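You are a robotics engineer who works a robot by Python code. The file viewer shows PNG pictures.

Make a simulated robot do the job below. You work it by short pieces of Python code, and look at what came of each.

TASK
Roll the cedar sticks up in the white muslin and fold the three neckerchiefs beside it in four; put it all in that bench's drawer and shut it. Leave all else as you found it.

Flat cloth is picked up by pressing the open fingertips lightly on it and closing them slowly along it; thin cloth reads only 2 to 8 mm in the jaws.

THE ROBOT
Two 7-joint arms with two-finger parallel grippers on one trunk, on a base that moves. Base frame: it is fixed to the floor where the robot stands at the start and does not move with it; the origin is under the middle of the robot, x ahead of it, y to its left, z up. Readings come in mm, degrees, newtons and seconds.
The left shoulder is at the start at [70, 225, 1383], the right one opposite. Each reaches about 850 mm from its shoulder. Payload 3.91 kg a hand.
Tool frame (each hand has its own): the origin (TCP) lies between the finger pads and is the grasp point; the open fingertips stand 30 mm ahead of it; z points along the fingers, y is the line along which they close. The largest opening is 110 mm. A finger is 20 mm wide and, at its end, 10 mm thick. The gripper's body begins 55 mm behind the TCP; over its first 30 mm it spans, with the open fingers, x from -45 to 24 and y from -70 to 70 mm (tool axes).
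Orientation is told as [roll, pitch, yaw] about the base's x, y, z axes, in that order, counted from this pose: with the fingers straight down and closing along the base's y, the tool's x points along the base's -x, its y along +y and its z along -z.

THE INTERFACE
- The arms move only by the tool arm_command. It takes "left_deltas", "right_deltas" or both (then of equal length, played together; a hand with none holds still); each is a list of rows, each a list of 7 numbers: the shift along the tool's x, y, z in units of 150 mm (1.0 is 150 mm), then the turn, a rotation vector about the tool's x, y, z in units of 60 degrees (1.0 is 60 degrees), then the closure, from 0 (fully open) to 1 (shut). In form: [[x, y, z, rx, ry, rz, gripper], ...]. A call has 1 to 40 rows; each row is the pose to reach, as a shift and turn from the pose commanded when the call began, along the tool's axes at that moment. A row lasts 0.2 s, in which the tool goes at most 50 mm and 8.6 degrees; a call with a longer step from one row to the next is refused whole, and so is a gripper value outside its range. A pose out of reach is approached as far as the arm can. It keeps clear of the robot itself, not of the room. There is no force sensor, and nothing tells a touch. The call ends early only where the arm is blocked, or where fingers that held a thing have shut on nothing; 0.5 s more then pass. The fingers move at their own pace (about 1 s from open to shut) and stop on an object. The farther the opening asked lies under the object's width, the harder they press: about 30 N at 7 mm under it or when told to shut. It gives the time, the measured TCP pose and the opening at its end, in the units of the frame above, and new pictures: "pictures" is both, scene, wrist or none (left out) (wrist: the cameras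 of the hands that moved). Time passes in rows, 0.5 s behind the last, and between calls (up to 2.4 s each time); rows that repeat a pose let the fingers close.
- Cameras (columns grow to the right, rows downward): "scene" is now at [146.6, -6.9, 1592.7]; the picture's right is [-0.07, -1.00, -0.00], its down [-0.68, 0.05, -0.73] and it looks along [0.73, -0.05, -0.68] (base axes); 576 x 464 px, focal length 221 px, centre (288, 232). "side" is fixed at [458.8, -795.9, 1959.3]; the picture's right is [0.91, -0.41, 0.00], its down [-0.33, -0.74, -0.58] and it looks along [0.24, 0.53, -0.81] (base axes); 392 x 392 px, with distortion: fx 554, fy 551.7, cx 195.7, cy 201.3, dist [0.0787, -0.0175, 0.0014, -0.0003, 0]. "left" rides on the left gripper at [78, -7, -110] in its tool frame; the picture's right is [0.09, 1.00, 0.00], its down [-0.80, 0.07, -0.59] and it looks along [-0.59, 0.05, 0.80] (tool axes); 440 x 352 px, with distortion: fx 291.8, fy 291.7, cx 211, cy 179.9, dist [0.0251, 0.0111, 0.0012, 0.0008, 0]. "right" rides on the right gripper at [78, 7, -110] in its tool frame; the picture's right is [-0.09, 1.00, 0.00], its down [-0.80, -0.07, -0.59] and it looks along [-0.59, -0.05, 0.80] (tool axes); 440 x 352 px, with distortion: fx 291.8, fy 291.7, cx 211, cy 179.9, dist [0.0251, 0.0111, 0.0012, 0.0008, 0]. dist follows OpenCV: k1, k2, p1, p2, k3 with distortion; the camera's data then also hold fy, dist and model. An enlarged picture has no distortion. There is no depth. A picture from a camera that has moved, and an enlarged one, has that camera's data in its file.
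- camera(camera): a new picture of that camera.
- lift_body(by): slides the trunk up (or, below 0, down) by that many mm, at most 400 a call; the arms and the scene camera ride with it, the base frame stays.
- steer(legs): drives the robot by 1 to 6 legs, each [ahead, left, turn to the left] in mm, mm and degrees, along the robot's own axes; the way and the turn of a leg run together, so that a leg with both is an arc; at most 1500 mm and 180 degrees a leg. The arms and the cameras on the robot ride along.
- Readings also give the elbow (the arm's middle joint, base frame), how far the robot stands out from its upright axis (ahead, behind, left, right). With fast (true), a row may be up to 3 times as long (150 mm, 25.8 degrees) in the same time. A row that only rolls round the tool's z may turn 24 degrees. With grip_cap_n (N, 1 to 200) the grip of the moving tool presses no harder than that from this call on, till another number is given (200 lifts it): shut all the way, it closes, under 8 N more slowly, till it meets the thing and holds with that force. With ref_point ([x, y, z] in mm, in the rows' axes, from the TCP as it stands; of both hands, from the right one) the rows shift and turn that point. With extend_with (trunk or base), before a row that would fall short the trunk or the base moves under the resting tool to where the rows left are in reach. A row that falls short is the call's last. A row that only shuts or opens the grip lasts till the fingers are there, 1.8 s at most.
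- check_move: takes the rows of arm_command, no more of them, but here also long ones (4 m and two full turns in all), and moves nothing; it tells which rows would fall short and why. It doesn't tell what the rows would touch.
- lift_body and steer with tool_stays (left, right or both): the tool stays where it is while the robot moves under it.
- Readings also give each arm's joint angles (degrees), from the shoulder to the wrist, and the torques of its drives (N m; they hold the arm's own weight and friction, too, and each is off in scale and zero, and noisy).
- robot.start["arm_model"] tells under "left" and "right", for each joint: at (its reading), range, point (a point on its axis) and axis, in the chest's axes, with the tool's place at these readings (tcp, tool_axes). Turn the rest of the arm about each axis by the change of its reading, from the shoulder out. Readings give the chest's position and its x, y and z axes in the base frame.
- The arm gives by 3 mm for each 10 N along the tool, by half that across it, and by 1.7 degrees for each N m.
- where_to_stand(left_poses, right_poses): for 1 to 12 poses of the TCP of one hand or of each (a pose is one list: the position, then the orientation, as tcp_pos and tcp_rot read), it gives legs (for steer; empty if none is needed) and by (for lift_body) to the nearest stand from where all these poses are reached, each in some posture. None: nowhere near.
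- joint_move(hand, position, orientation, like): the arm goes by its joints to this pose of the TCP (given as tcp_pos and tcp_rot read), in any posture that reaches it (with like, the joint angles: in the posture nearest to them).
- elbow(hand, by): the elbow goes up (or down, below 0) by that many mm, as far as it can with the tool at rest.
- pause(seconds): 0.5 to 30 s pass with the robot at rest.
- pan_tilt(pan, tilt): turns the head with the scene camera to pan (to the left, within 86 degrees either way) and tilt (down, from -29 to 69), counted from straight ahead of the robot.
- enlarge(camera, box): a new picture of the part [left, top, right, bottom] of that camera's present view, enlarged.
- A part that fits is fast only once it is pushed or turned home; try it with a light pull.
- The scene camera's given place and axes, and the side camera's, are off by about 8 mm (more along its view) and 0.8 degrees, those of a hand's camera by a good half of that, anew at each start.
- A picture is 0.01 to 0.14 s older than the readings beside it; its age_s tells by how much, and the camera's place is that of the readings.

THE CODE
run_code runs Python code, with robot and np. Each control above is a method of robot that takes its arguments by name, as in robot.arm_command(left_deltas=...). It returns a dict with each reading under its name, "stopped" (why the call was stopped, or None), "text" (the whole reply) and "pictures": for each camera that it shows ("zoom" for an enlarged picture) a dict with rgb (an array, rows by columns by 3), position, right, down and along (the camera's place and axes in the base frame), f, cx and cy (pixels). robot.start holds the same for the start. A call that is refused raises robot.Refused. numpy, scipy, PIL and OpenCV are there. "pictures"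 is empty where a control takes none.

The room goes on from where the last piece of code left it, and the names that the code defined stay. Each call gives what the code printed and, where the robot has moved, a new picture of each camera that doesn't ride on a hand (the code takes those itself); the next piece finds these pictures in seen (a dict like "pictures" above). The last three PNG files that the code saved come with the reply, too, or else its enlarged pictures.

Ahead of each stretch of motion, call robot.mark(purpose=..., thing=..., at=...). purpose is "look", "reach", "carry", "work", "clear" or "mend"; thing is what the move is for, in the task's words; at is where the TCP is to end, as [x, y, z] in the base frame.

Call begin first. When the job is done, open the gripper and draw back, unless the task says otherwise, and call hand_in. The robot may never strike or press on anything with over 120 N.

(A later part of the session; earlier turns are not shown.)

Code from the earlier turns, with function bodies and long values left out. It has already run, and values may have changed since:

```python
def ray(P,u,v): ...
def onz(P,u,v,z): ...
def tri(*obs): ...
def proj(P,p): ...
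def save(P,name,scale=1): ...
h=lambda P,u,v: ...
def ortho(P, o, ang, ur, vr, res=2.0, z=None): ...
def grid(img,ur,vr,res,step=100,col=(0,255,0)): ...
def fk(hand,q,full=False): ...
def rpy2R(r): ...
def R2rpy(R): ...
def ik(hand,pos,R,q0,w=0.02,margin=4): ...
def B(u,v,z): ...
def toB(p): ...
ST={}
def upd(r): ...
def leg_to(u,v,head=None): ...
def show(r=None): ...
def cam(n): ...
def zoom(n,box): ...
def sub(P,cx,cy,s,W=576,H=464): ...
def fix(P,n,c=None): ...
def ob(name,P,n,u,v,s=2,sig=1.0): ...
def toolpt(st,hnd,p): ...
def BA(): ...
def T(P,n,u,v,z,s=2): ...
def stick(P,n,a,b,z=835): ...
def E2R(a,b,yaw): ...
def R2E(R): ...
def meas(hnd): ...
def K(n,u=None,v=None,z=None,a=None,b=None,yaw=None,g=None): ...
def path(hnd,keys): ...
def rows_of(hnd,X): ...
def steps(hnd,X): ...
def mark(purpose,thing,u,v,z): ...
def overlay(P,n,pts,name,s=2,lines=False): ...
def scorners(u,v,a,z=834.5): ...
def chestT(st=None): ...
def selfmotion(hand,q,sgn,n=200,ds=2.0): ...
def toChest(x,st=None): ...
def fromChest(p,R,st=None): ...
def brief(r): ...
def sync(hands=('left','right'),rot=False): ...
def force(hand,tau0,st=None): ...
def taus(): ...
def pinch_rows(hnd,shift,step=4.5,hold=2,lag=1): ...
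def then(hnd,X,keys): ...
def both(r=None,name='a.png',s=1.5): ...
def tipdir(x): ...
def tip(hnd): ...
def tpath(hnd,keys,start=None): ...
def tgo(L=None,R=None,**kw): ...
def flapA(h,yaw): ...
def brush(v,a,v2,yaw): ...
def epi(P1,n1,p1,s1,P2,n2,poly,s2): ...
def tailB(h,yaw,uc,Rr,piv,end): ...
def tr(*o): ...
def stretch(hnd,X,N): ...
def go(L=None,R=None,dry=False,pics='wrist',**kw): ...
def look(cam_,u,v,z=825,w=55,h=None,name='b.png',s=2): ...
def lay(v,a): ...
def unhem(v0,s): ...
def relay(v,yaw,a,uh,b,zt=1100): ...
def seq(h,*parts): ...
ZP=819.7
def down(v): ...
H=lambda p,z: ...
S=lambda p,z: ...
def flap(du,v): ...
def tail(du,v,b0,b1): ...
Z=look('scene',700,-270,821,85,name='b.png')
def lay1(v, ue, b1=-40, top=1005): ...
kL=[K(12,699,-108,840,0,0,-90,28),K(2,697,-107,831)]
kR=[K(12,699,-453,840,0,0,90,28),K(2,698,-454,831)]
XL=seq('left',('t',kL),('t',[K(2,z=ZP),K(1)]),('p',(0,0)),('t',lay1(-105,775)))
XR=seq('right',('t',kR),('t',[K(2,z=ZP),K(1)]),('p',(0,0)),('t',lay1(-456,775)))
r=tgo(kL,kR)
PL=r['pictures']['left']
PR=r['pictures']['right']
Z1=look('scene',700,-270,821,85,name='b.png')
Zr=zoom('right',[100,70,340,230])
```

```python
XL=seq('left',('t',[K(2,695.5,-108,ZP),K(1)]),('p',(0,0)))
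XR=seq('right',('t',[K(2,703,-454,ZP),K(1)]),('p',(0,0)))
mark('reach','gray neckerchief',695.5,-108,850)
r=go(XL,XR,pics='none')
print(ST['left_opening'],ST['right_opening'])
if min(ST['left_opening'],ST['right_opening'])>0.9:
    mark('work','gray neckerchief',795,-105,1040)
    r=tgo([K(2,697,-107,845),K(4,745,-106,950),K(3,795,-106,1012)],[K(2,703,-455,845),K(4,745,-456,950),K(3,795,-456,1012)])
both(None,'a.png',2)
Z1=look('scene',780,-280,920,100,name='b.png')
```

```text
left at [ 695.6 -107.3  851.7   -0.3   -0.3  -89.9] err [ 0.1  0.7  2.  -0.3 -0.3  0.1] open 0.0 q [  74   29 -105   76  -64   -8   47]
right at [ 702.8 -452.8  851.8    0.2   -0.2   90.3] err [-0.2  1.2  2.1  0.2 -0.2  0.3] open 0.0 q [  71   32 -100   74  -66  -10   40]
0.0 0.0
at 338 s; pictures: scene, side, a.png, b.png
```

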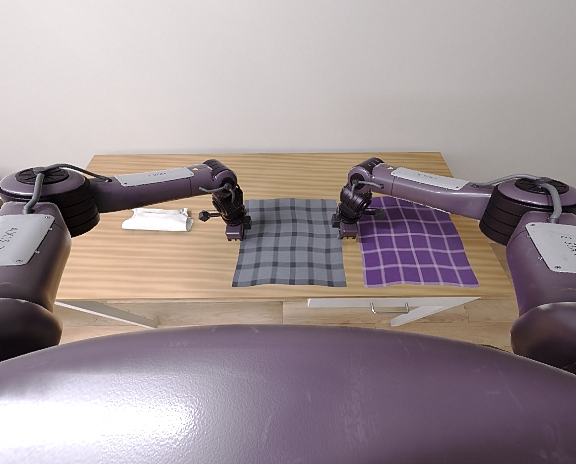

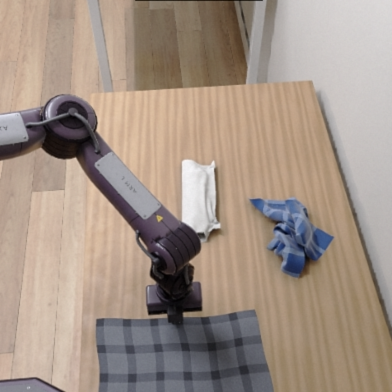

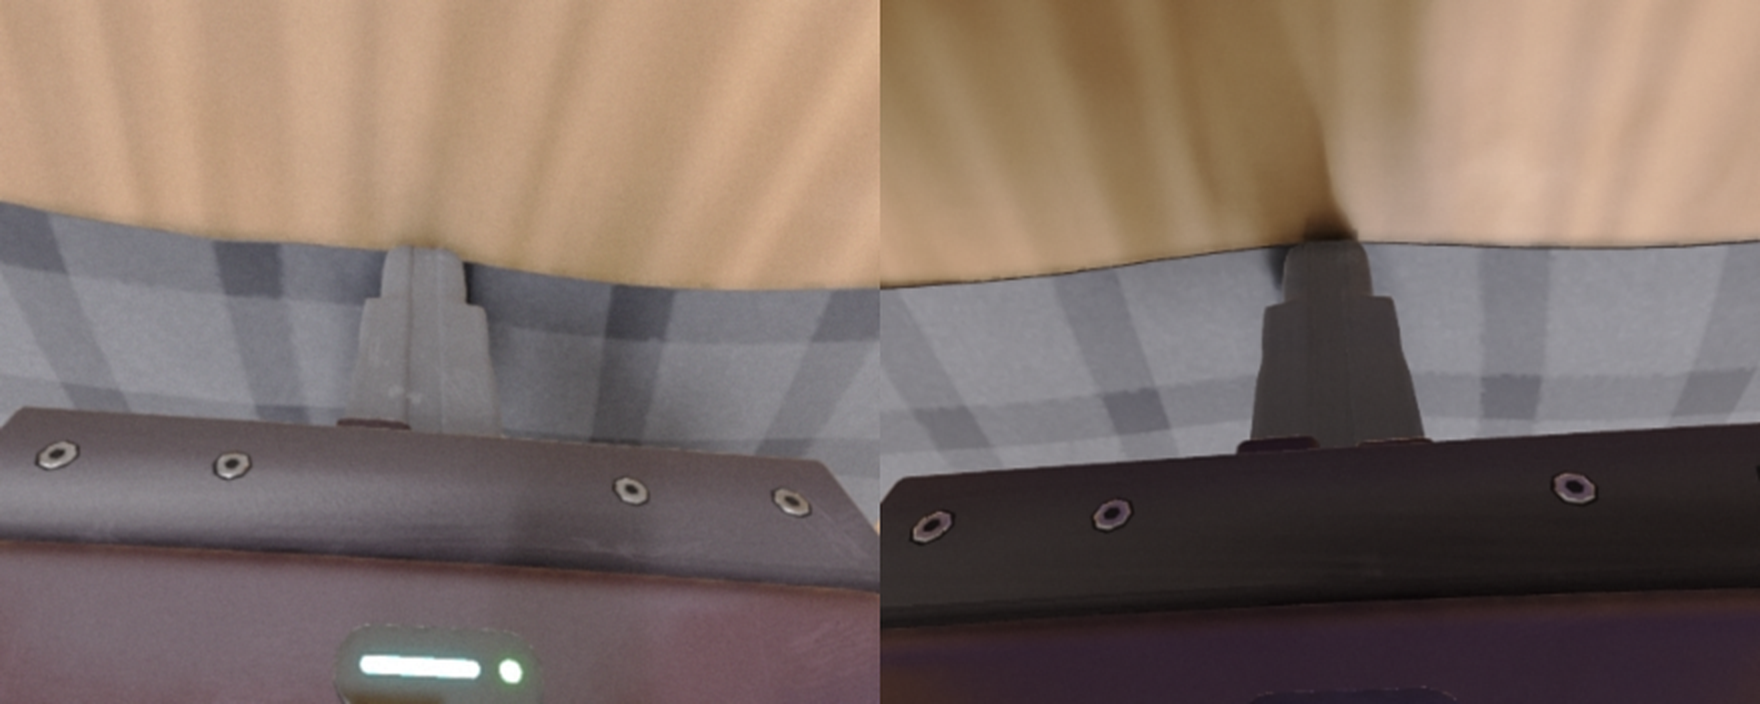

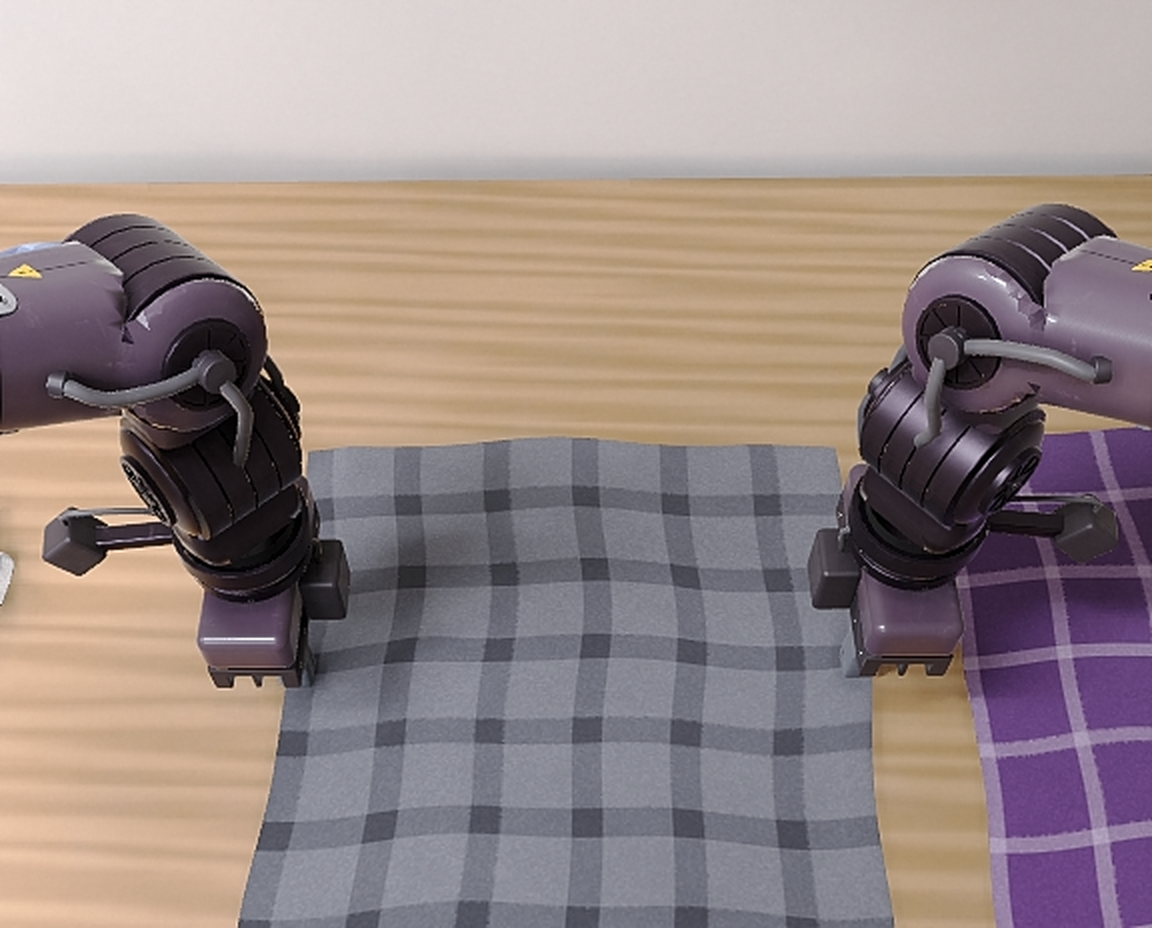

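```python
mark('mend','gray neckerchief',695.5,-108,850)
r=tgo([K(2,z=828),K(3,z=829,g=52),K(2,z=ZP),K(1)],[K(2,z=828),K(3,z=829,g=52),K(2,z=ZP),K(1)],pics='wrist')
both(r,'c.png',2)
r=go(seq('left',('p',(0,0),4.0)),seq('right',('p',(0,0),4.0)),pics='none')
print(ST['left_opening'],ST['right_opening'])
both(None,'a.png',2)
Z1=look('scene',700,-270,821,85,name='b.png')
```

```text
left at [ 695.2 -106.9  851.8   -0.2   -0.1  -89.8] err [-0.3  1.1  2.1 -0.2 -0.1  0.2] open 52.1 q [  74   29 -105   76  -64   -8   47]
right at [ 702.5 -453.7  851.9    0.1   -0.    89.8] err [-0.5  0.3  2.2  0.1 -0.  -0.2] open 52.1 q [  71   32 -100   73  -66  -10   41]
left at [ 695.3 -107.4  851.7   -0.     0.1  -89.8] err [-0.2  0.6  2.  -0.   0.1  0.2] open 2.6 q [  74   29 -105   75  -65   -8   47]
right at [ 703.  -452.8  851.8    0.1    0.1   90.2] err [-0.   1.2  2.1  0.1  0.1  0.2] open 2.3 q [  71   32 -100   73  -66  -10   40]
2.6 2.3
at 348 s; pictures: scene, side, c.png, a.png, b.png
```

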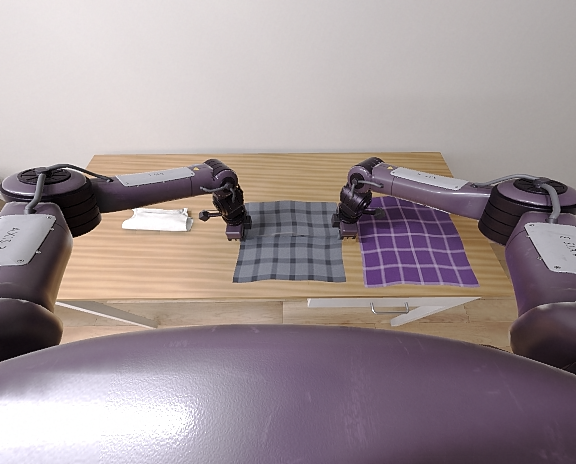

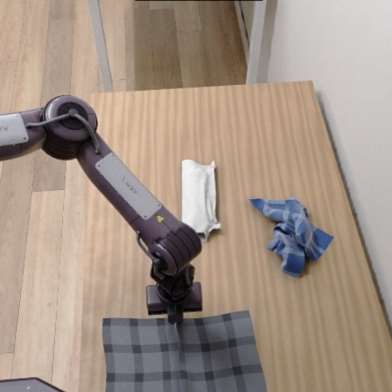

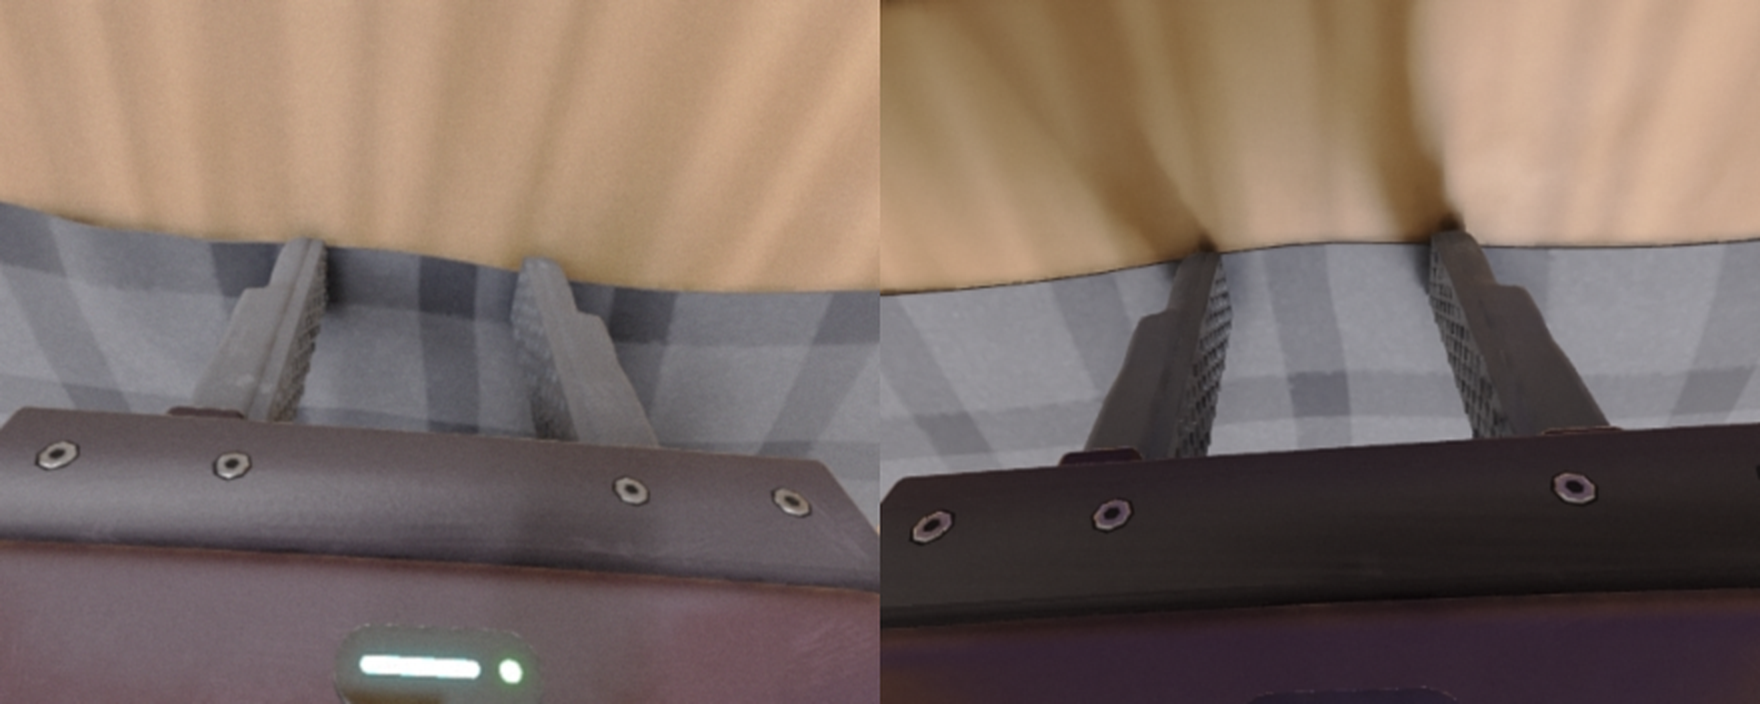

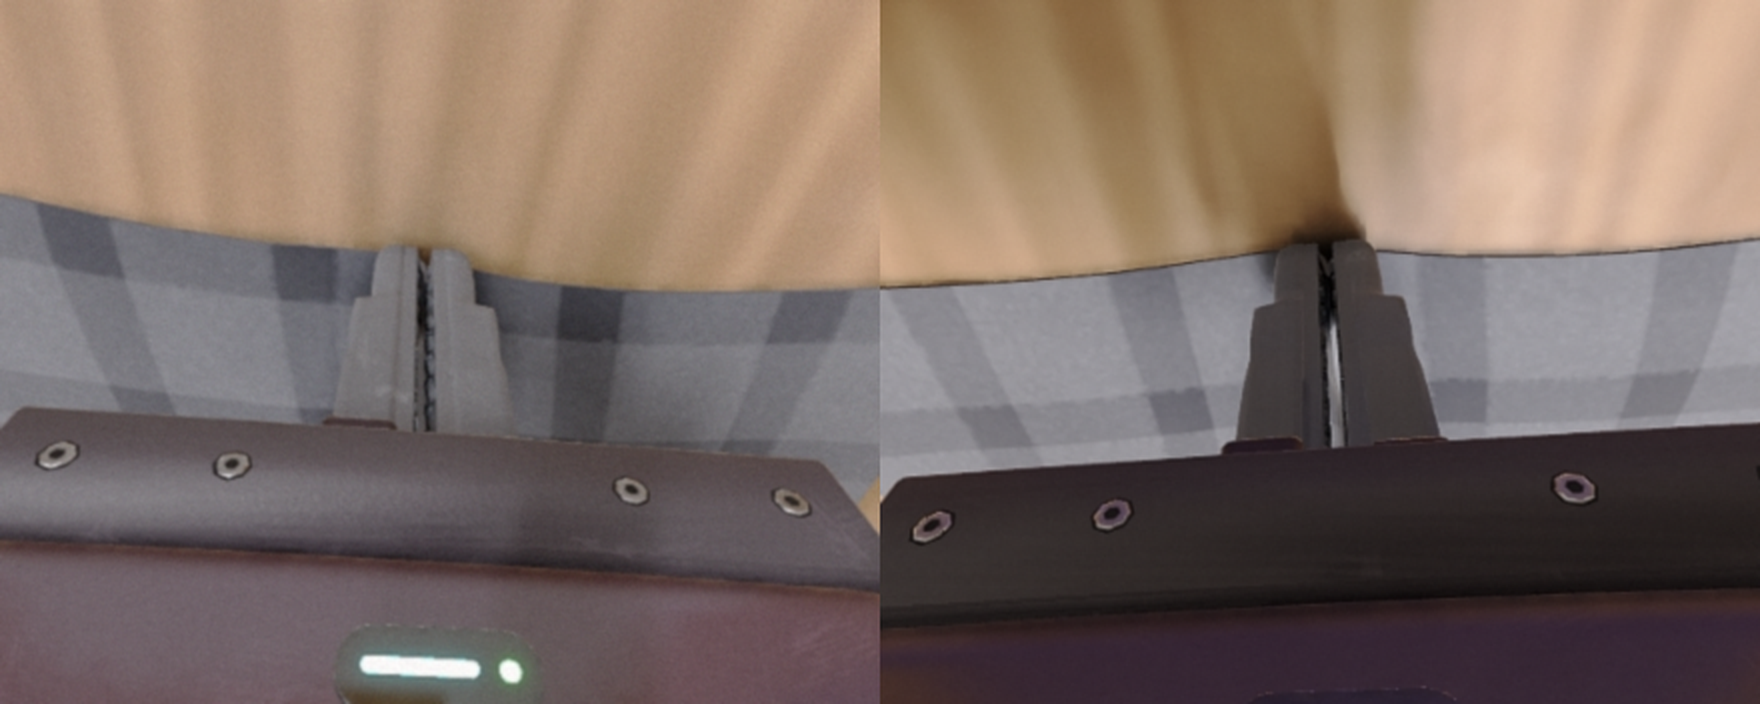

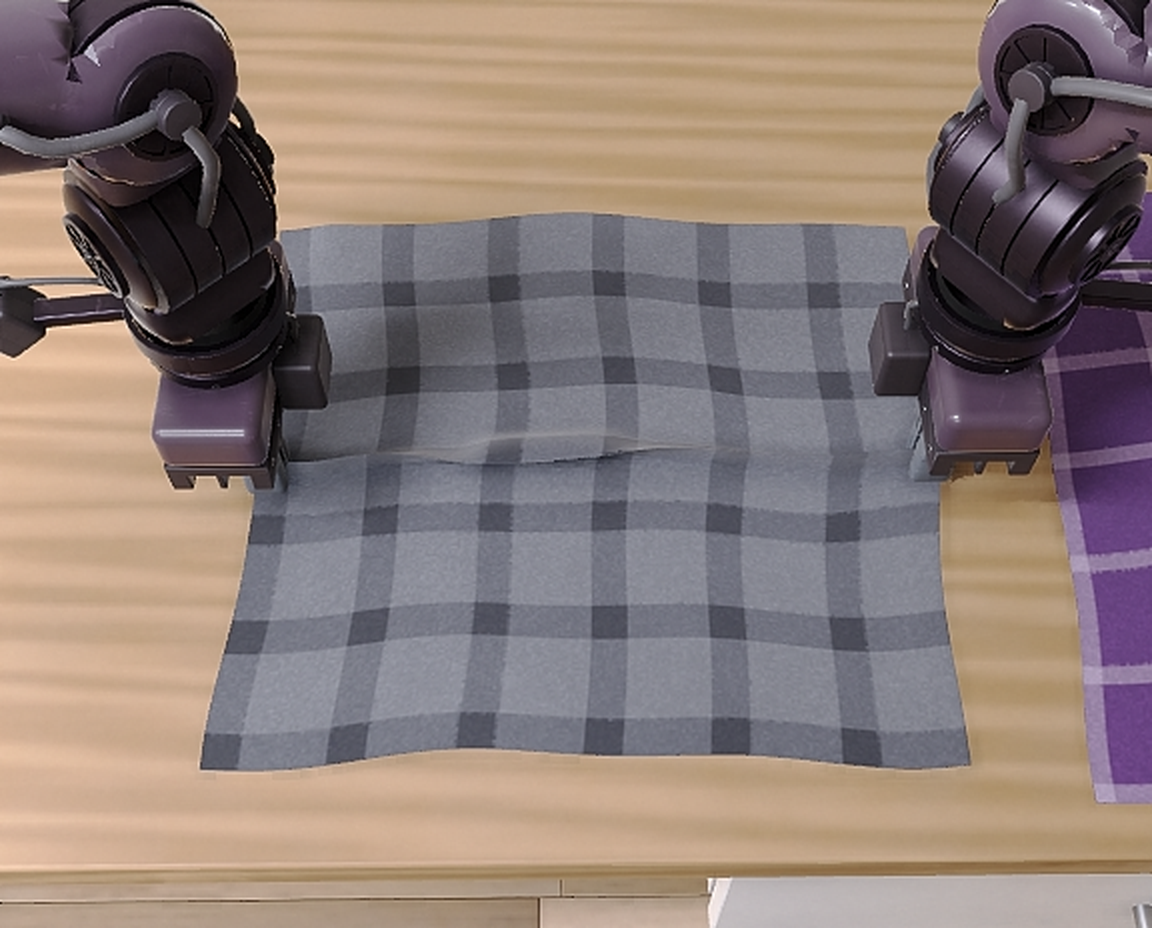

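```python
mark('work','gray neckerchief',795,-106,1035)
r=tgo([K(2,697,-107,845),K(4,735,-106,945),K(4,795,-106,1005)],[K(2,703,-455,845),K(4,737,-456,945),K(4,795,-456,1005)])
both(r,'a.png',2)
Z1=look('scene',780,-280,920,100,name='b.png')
```

```text
left at [ 794.2 -105.3 1034.8   -0.     0.1  -89.8] err [-0.8  0.7 -0.2 -0.   0.1  0.2] open 2.6 q [ 101   19 -116   64  -74   19   46]
right at [ 795.  -455.4 1035.     0.1    0.2   90.2] err [0.  0.6 0.  0.1 0.2 0.2] open 2.3 q [ 102   22 -119   65  -72   20   43]
at 352 s; pictures: scene, side, a.png, b.png
```

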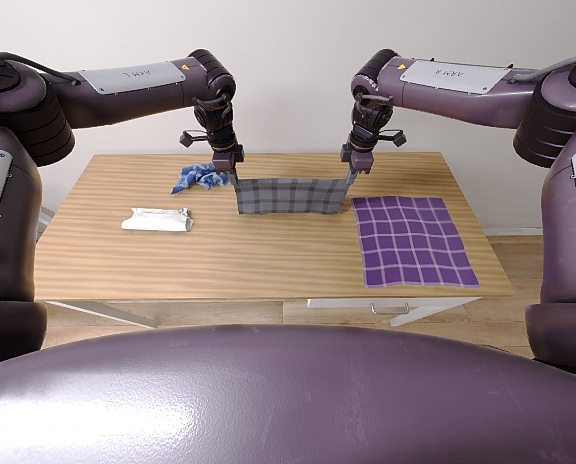

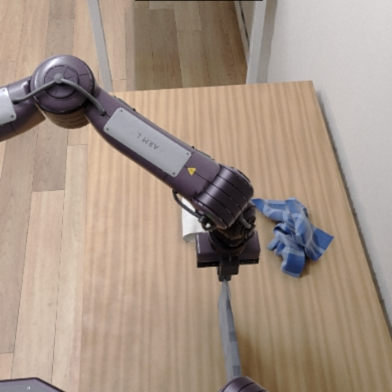

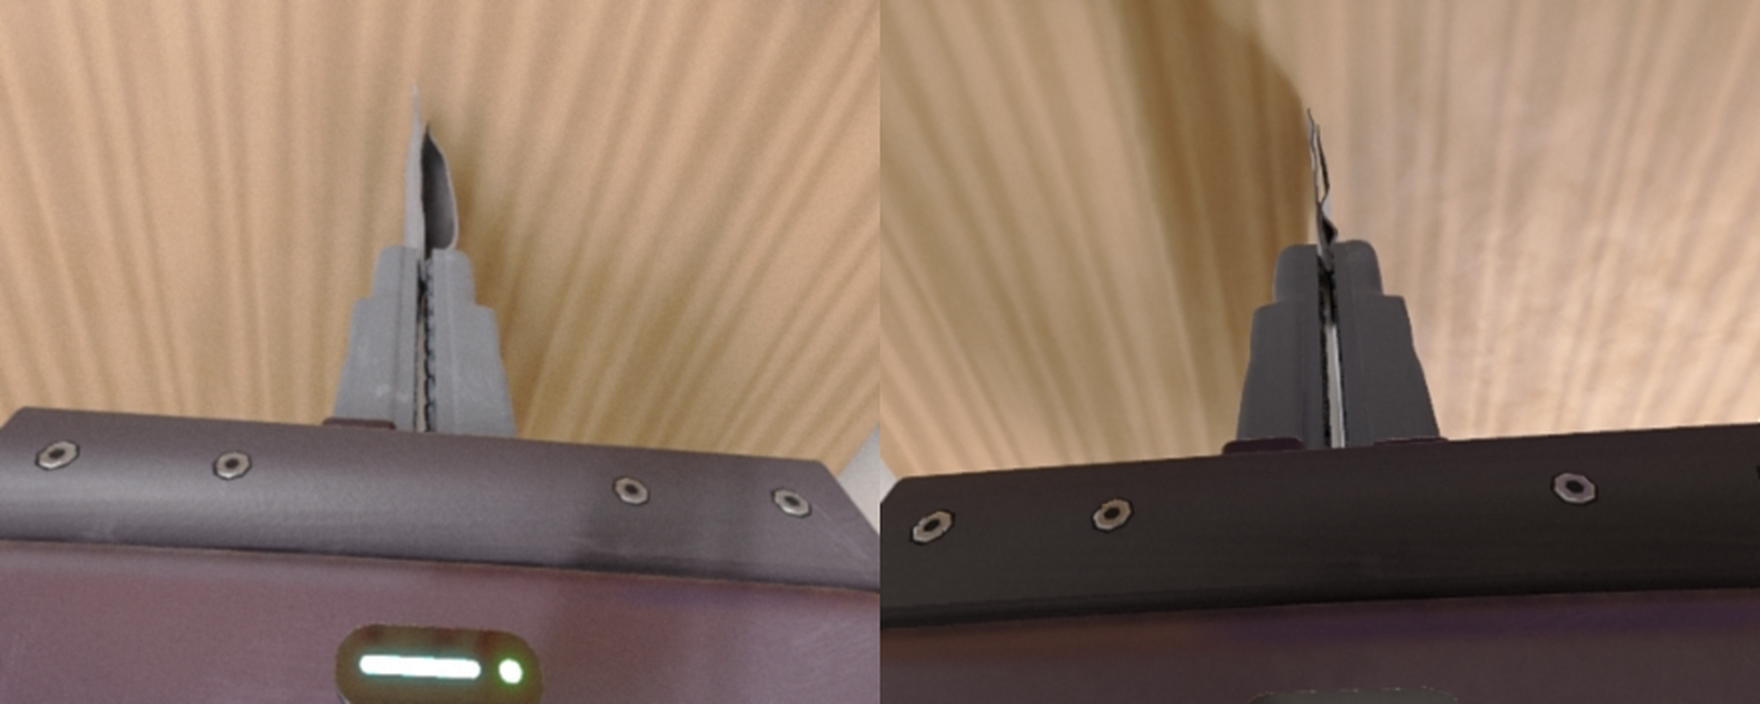

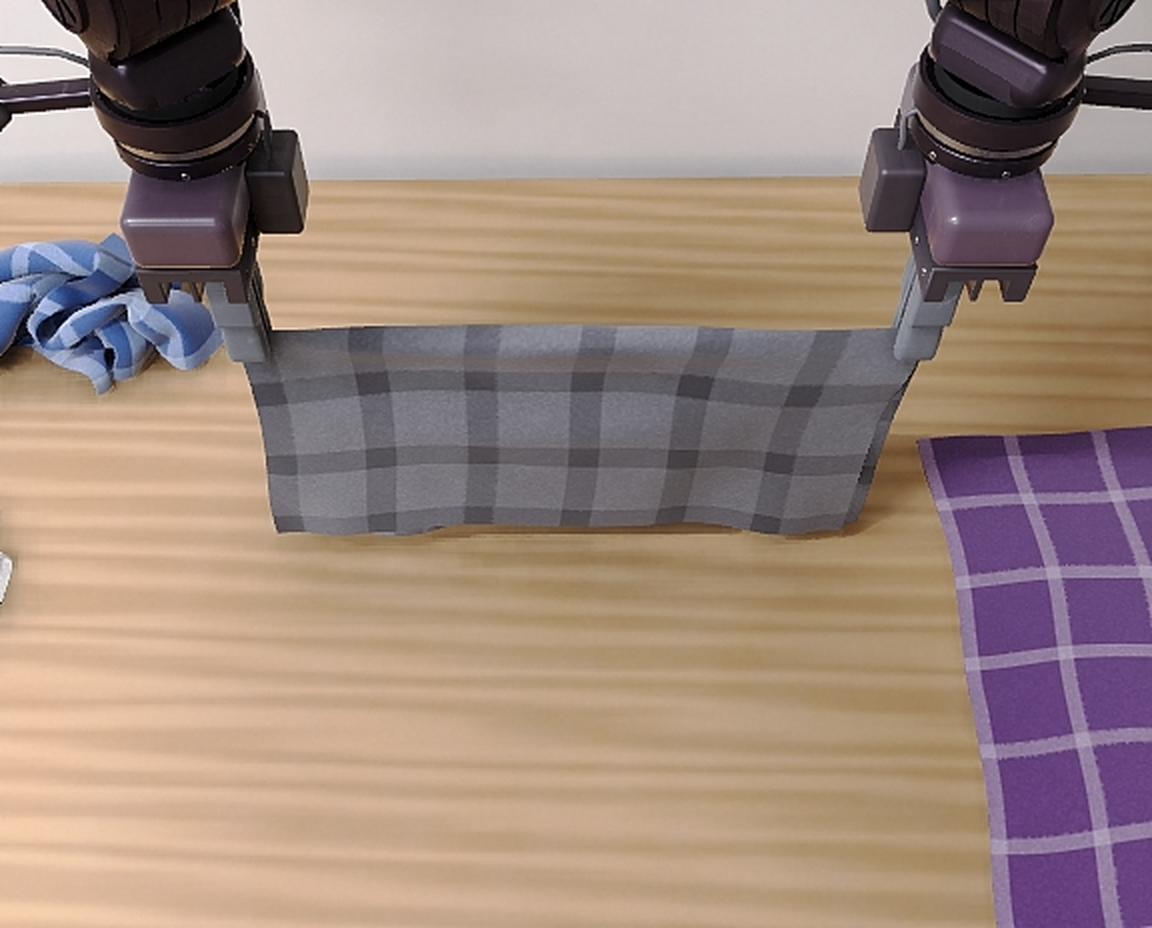

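```python
def laydown(v,u0,top,L,b1=-40,zend=834):
    # hanging from (u0,top); L = length under the tips
    zt=821+L
    ue=u0-38
    return [K(3,u0-18,v,zt+3,0,-2),K(3,ue-10-13,v,zt-13,0,-8),K(3,ue-10-L*.42,v,zt-L*.42,0,-20),K(3,ue-8-L*.76,v,zt-L*.76,0,b1+8),K(3,ue-L+4,v,zend,0,b1)]
kL=laydown(-106,795,1005,163); kR=laydown(-456,795,1005,163)
ue=kL[-1][1][0]; print(ue)
relL=[K(2,ue-2,None,837,g=16),K(3,ue-22,None,862,0,-34),K(6,690,-170,895,0,-12,-130,40),K(8,762,-281,845,0,0,-180,52)]
relR=[K(2,ue-2,None,837,g=16),K(3,ue-22,None,862,0,-34),K(6,580,-400,885,0,-12,50,40),K(8,598,-281,845,0,0,0,52)]
go(seq('left',('t',kL),('t',relL)),seq('right',('t',kR),('t',relR)),dry=True)
mark('work','gray neckerchief',ue-19,-106,857)
r=tgo(kL,kR)
both(r,'a.png',2); show()
Z1=look('scene',690,-280,821,85,name='b.png')
```

```text
598
stretched to 40
40 rows {'left': (np.float64(27.0), np.float64(8.2)), 'right': (np.float64(25.8), np.float64(8.2))}
every row is in reach
left at [ 578.2 -105.9  856.1   -0.   -40.   -89.9] err [-0.5  0.1 -0.9 -0.  -0.   0.1] open 2.6 q [  78   42 -142  118    5  -64   32]
right at [ 579.  -456.   857.7   -0.3  -39.9   89.9] err [ 0.3  0.   0.7 -0.3  0.1 -0.1] open 2.3 q [  73   52 -139  119   16  -60   14]
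left [ 578.2 -105.9  856.1] [ 40.   -0.1 -89.9] open 2.6 q [  78.   42. -142.  118.    5.  -64.   32.] elb [ 485.  149. 1255.]
right [ 579.  -456.   857.7] [-39.9   0.2  89.9] open 2.3 q [  73.   52. -139.  119.   16.  -60.   14.] elb [ 441. -717. 1249.]
t 355.8 base [ 190.4 -264.3] -19.6 chest z 1320.6 stopped None
at 356 s; pictures: scene, side, a.png, b.png
```

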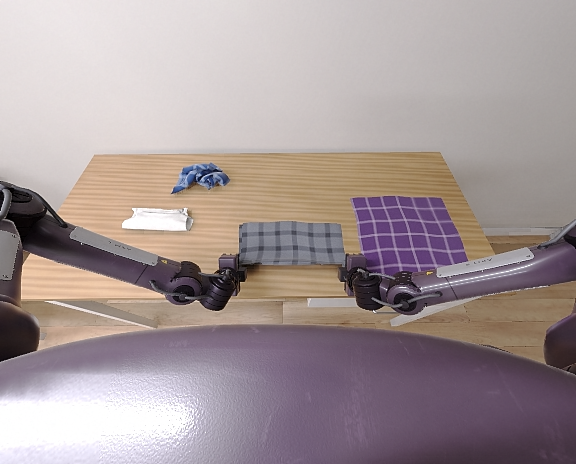

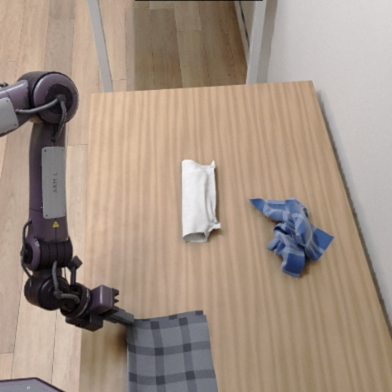

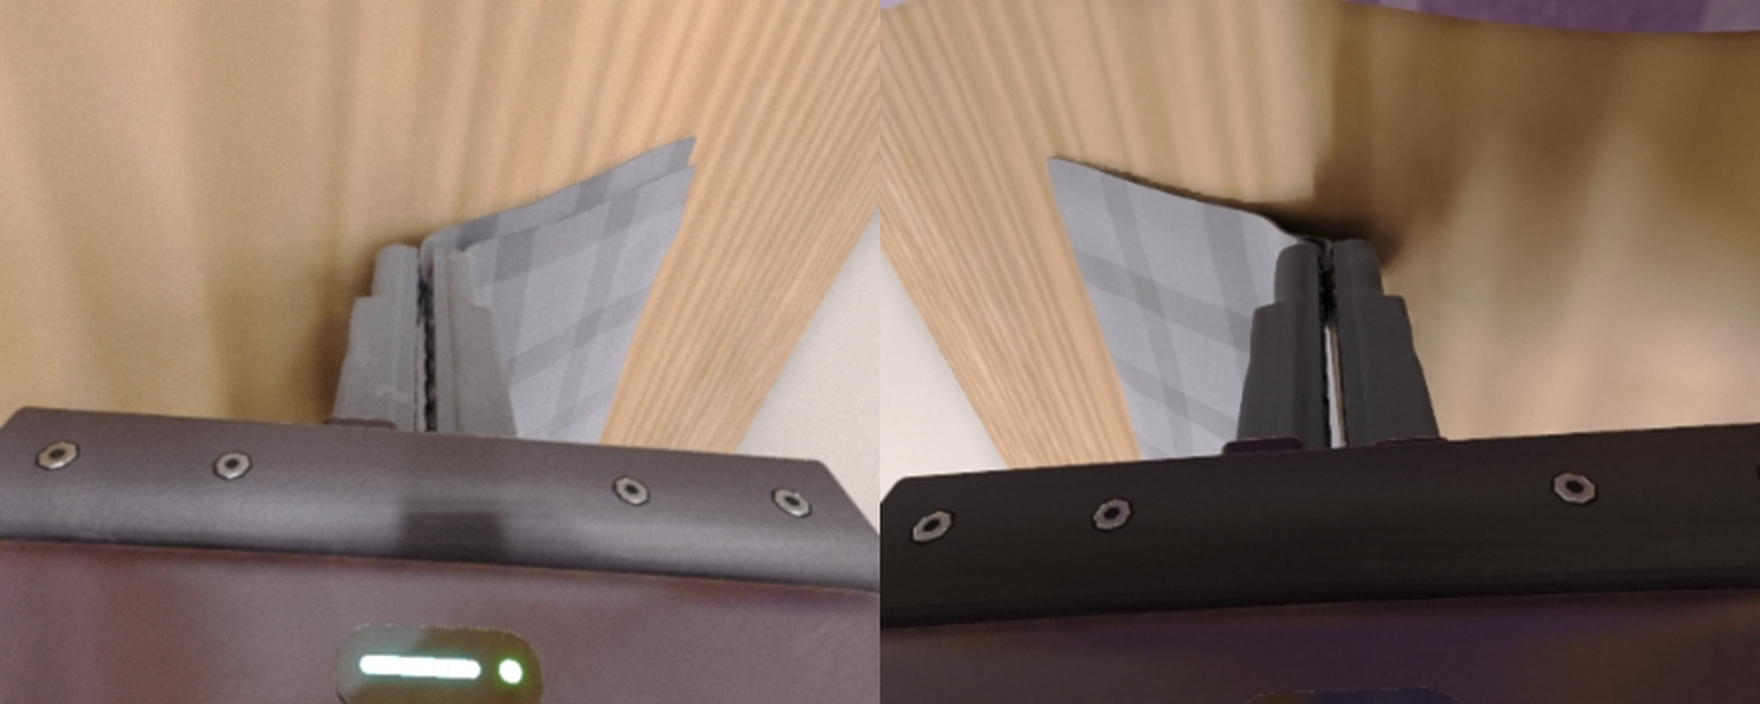

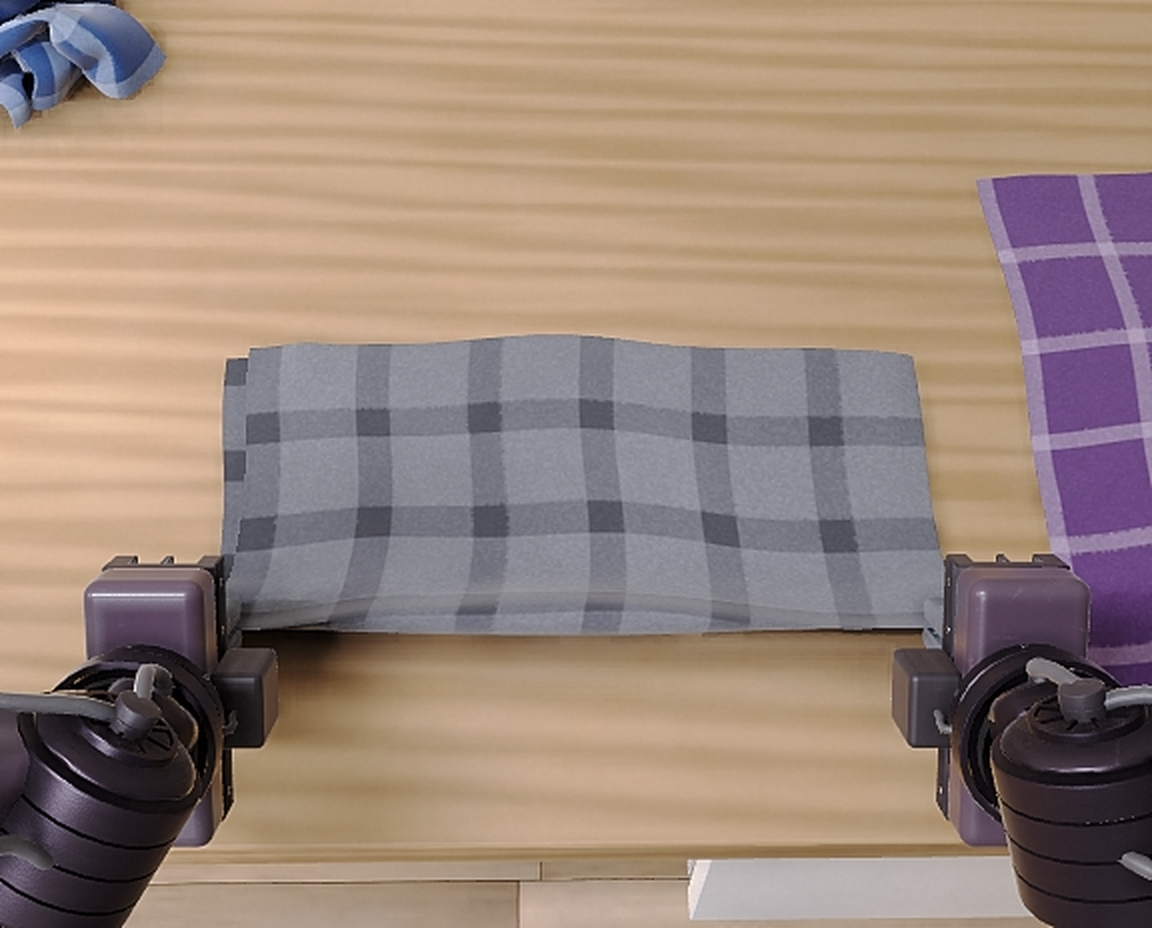

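```python
print([T(Z1,'scene',*p,823) for p in [(226,359),(250,349),(912,355),(580,336)]])
relL[-1]=K(8,764,-276,845,0,0,-180,54); relR[-1]=K(8,598,-281,850,0,0,0,54)
mark('reach','gray neckerchief',764,-276,875)
r=tgo(relL,relR)
both(r,'a.png',2); show()
PL=r['pictures']['left']; PR=r['pictures']['right']
Z1=look('scene',690,-280,821,85,name='b.png')
```

```text
[array([755.9, -86.4, 823. ]), array([762.5, -98.8, 823. ]), array([ 759.2, -461.3,  823. ]), array([ 771.4, -279.9,  823. ])]
stretched to 23
left at [ 766.2 -277.1  873.6   -0.2   -0.  -179.7] err [ 2.2 -1.1 -1.4 -0.2 -0.   0.3] open 53.8 q [  74  -13 -108   24  -70    6  -49]
right at [ 598.3 -281.   880.5   -0.3   -0.1    0.1] err [ 0.3  0.   0.5 -0.3 -0.1  0.1] open 54.8 q [ 69  15 -98  88 -76 -20 161]
left [ 766.2 -277.1  873.6] [   0.2   -0.  -179.7] open 53.8 q [  74.  -13. -108.   24.  -70.    6.  -49.] elb [ 534. -128. 1236.]
right [ 598.3 -281.   880.5] [-0.3 -0.1  0.1] open 54.8 q [ 69.  15. -98.  88. -76. -20. 161.] elb [ 532. -551. 1215.]
t 361.8 base [ 190.4 -264.3] -19.6 chest z 1321.9 stopped None
at 362 s; pictures: scene, side, a.png, b.png
```

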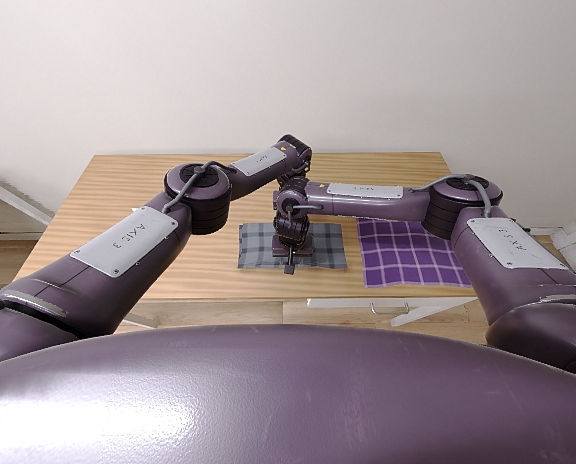

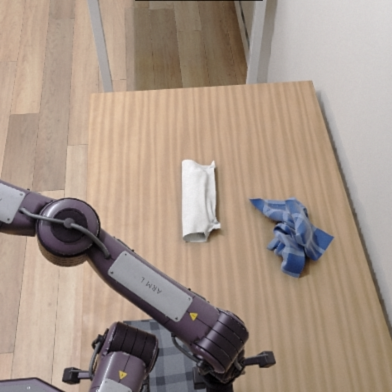

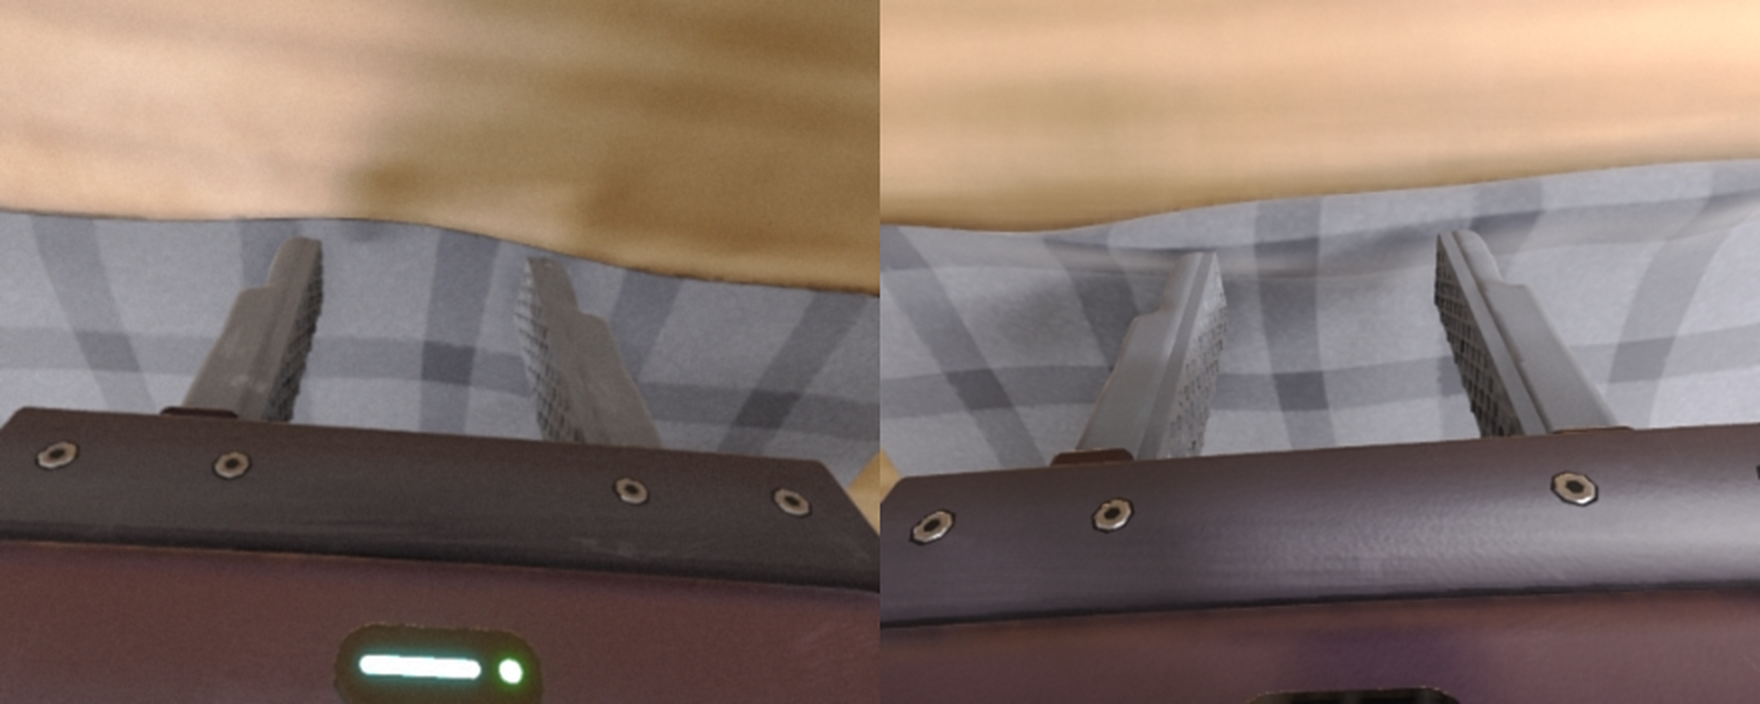

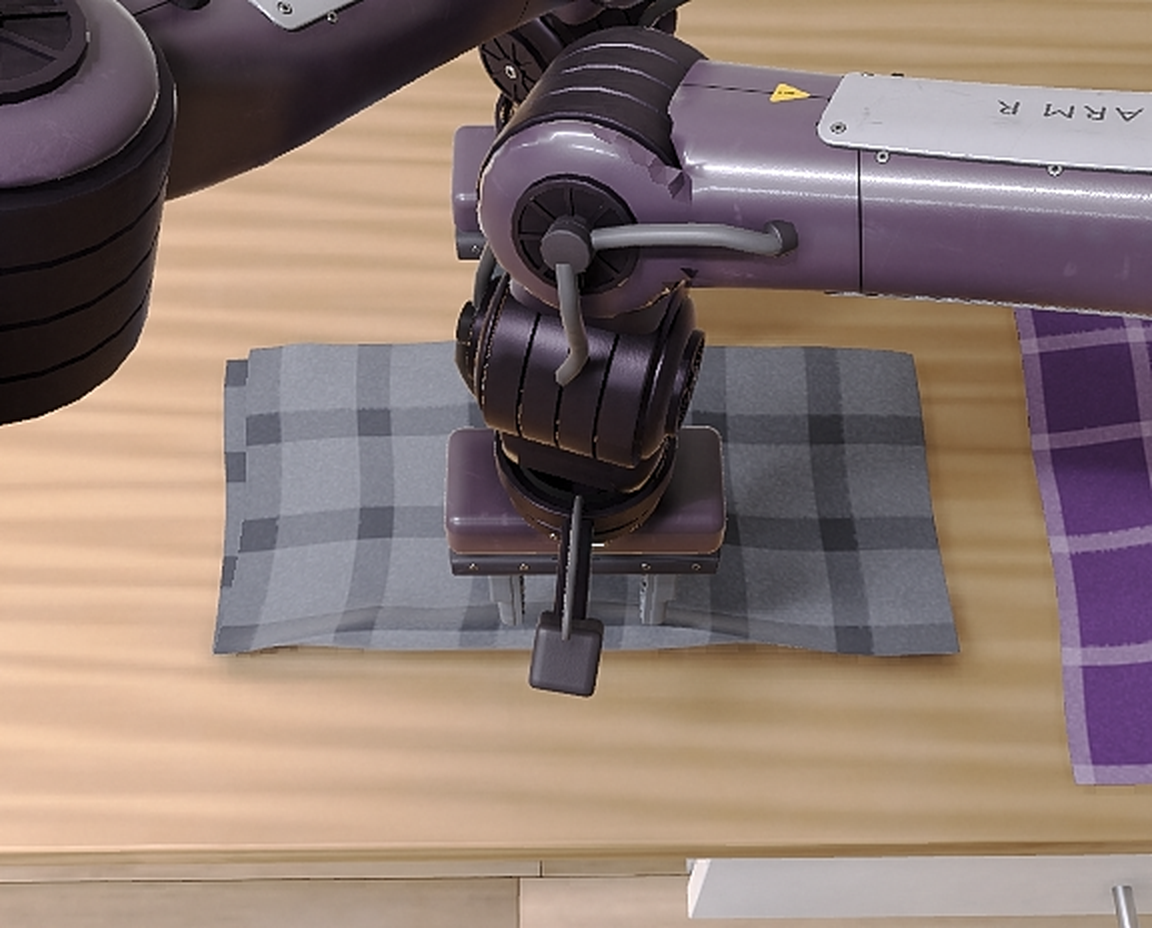

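```python
print(T(PL,'left',440,225,824),T(PR,'right',442,197,828),[T(Z1,'scene',*p,823) for p in [(214,653),(959,652),(590,652)]])
def orbit(c0,r0,ang0,c1,ang1,zs,n):
    """keys for both hands: pair centre c0->c1, half span r0, direction angle (of left hand from centre, deg from +u) ang0->ang1"""
    L=[];R=[]
    for f,z,k in zip(np.linspace(0,1,len(zs)+1)[1:],zs,n):
        c=np.array(c0)*(1-f)+np.array(c1)*f; a=ang0+(ang1-ang0)*f; d=r0*np.array([np.cos(np.radians(a)),np.sin(np.radians(a))])
        L.append(K(k,*(c+d),z,0,0,-180+a)); R.append(K(k,*(c-d),z,0,0,a))
    return L,R
pl=(760,-276); pr=(599,-281)
c0=(np.array(pl)+pr)/2; r0=np.linalg.norm(np.array(pl)-pr)/2+1
upL=[K(2,z=845),K(4,pl[0]+1,pl[1],960)]; upR=[K(2,z=845),K(4,pr[0]-1,pr[1],960)]
oL,oR=orbit(c0,r0,2,(765,-395),90,[1000,1008,1008,1005],[3,3,3,4])
kL=laydown(-395+r0,765,1005,160,b1=-35); kR=laydown(-395-r0,765,1005,160,b1=-35)
XL=seq('left',('t',[K(3,*pl,ZP+.6)]),('t',upL+oL),('t',kL)); XR=seq('right',('t',[K(3,*pr,ZP+.6)]),('t',upR+oR),('t',kR))
go(XL,XR,dry=True); print(kL[-1])
```

```text
[ 774.1 -282.5  824. ] [ 585.8 -281.7  828. ] [array([ 585.1, -100.8,  823. ]), array([ 586.4, -463.9,  823. ]), array([ 586. , -284.2,  823. ])]
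stretched to 45
(sub-sampled from 45 )
40 rows {'left': (np.float64(35.4), np.float64(15.6)), 'right': (np.float64(45.8), np.float64(15.6))}
every row is in reach
(3, [571, np.float64(-313.4611894798539), 834, 0, -35, None, None])
at 362 s; pictures: scene, side
```

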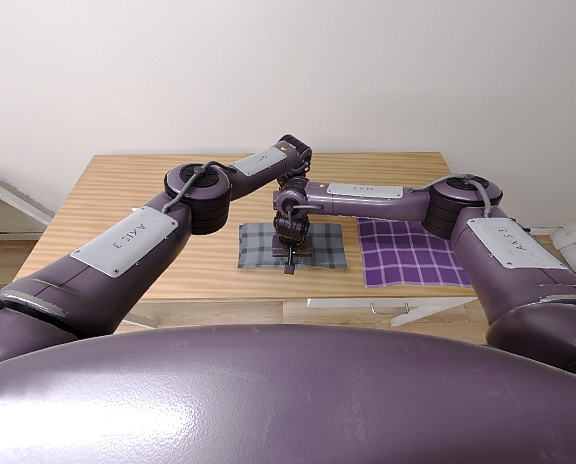

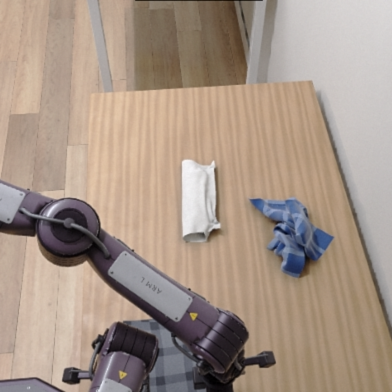

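```python
pl=(746,-278); pr=(596,-282)
c0=(np.array(pl)+pr)/2; r0=np.linalg.norm(np.array(pl)-pr)/2+1
upL=[K(2,z=845),K(4,pl[0]+1,pl[1],960)]; upR=[K(2,z=845),K(4,pr[0]-1,pr[1],960)]
oL,oR=orbit(c0,r0,2,(760,-385),90,[1000,1008,1008,1005],[3,3,3,4])
kL=laydown(-385+r0,760,1005,160,b1=-35); kR=laydown(-385-r0,760,1005,160,b1=-35)
XL=seq('left',('t',[K(3,*pl,ZP+.8)]),('t',upL+oL),('t',kL)); XR=seq('right',('t',[K(3,*pr,ZP+.8)]),('t',upR+oR),('t',kR))
go(XL,XR,dry=True); print(kL[-1],r0)
```

```text
stretched to 45
(sub-sampled from 45 )
40 rows {'left': (np.float64(35.4), np.float64(15.6)), 'right': (np.float64(43.3), np.float64(15.6))}
every row is in reach
(3, [566, np.float64(-308.9733380723892), 834, 0, -35, None, None]) 76.02666192761077
at 362 s; pictures: scene, side
```

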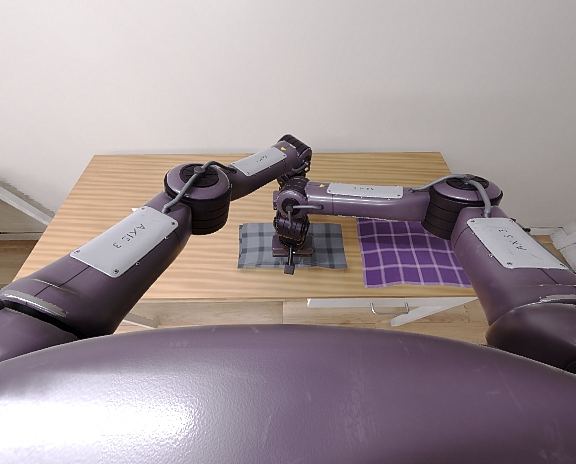

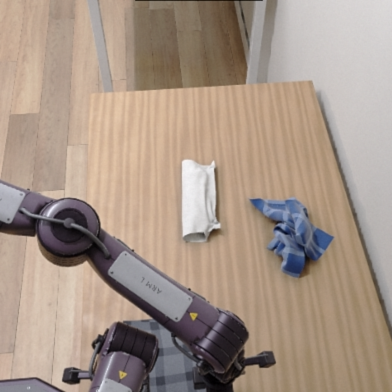

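```python
mark('reach','gray neckerchief',*pl,851)
r=go(seq('left',('t',[K(3,*pl,826),K(1,z=ZP+.6),K(1)]),('p',(0,0),4.0)),seq('right',('t',[K(3,*pr,826),K(1,z=ZP+.6),K(1)]),('p',(0,0),4.0)))
print(ST['left_opening'],ST['right_opening'])
both(r,'a.png',2)
Z1=look('scene',690,-280,821,85,name='b.png')
```

```text
left at [ 747.1 -277.5  852.9    0.1    0.1  179.9] err [  1.1   0.5   2.6   0.1   0.1 359.9] open 4.0 q [  72  -10 -106   30  -68    2  -46]
right at [ 596.2 -281.7  852.2    0.1   -0.5    0.1] err [ 0.2  0.3  1.9  0.1 -0.5  0.1] open 2.0 q [ 66  15 -99  85 -72 -22 158]
4.0 2.0
at 370 s; pictures: scene, side, a.png, b.png
```

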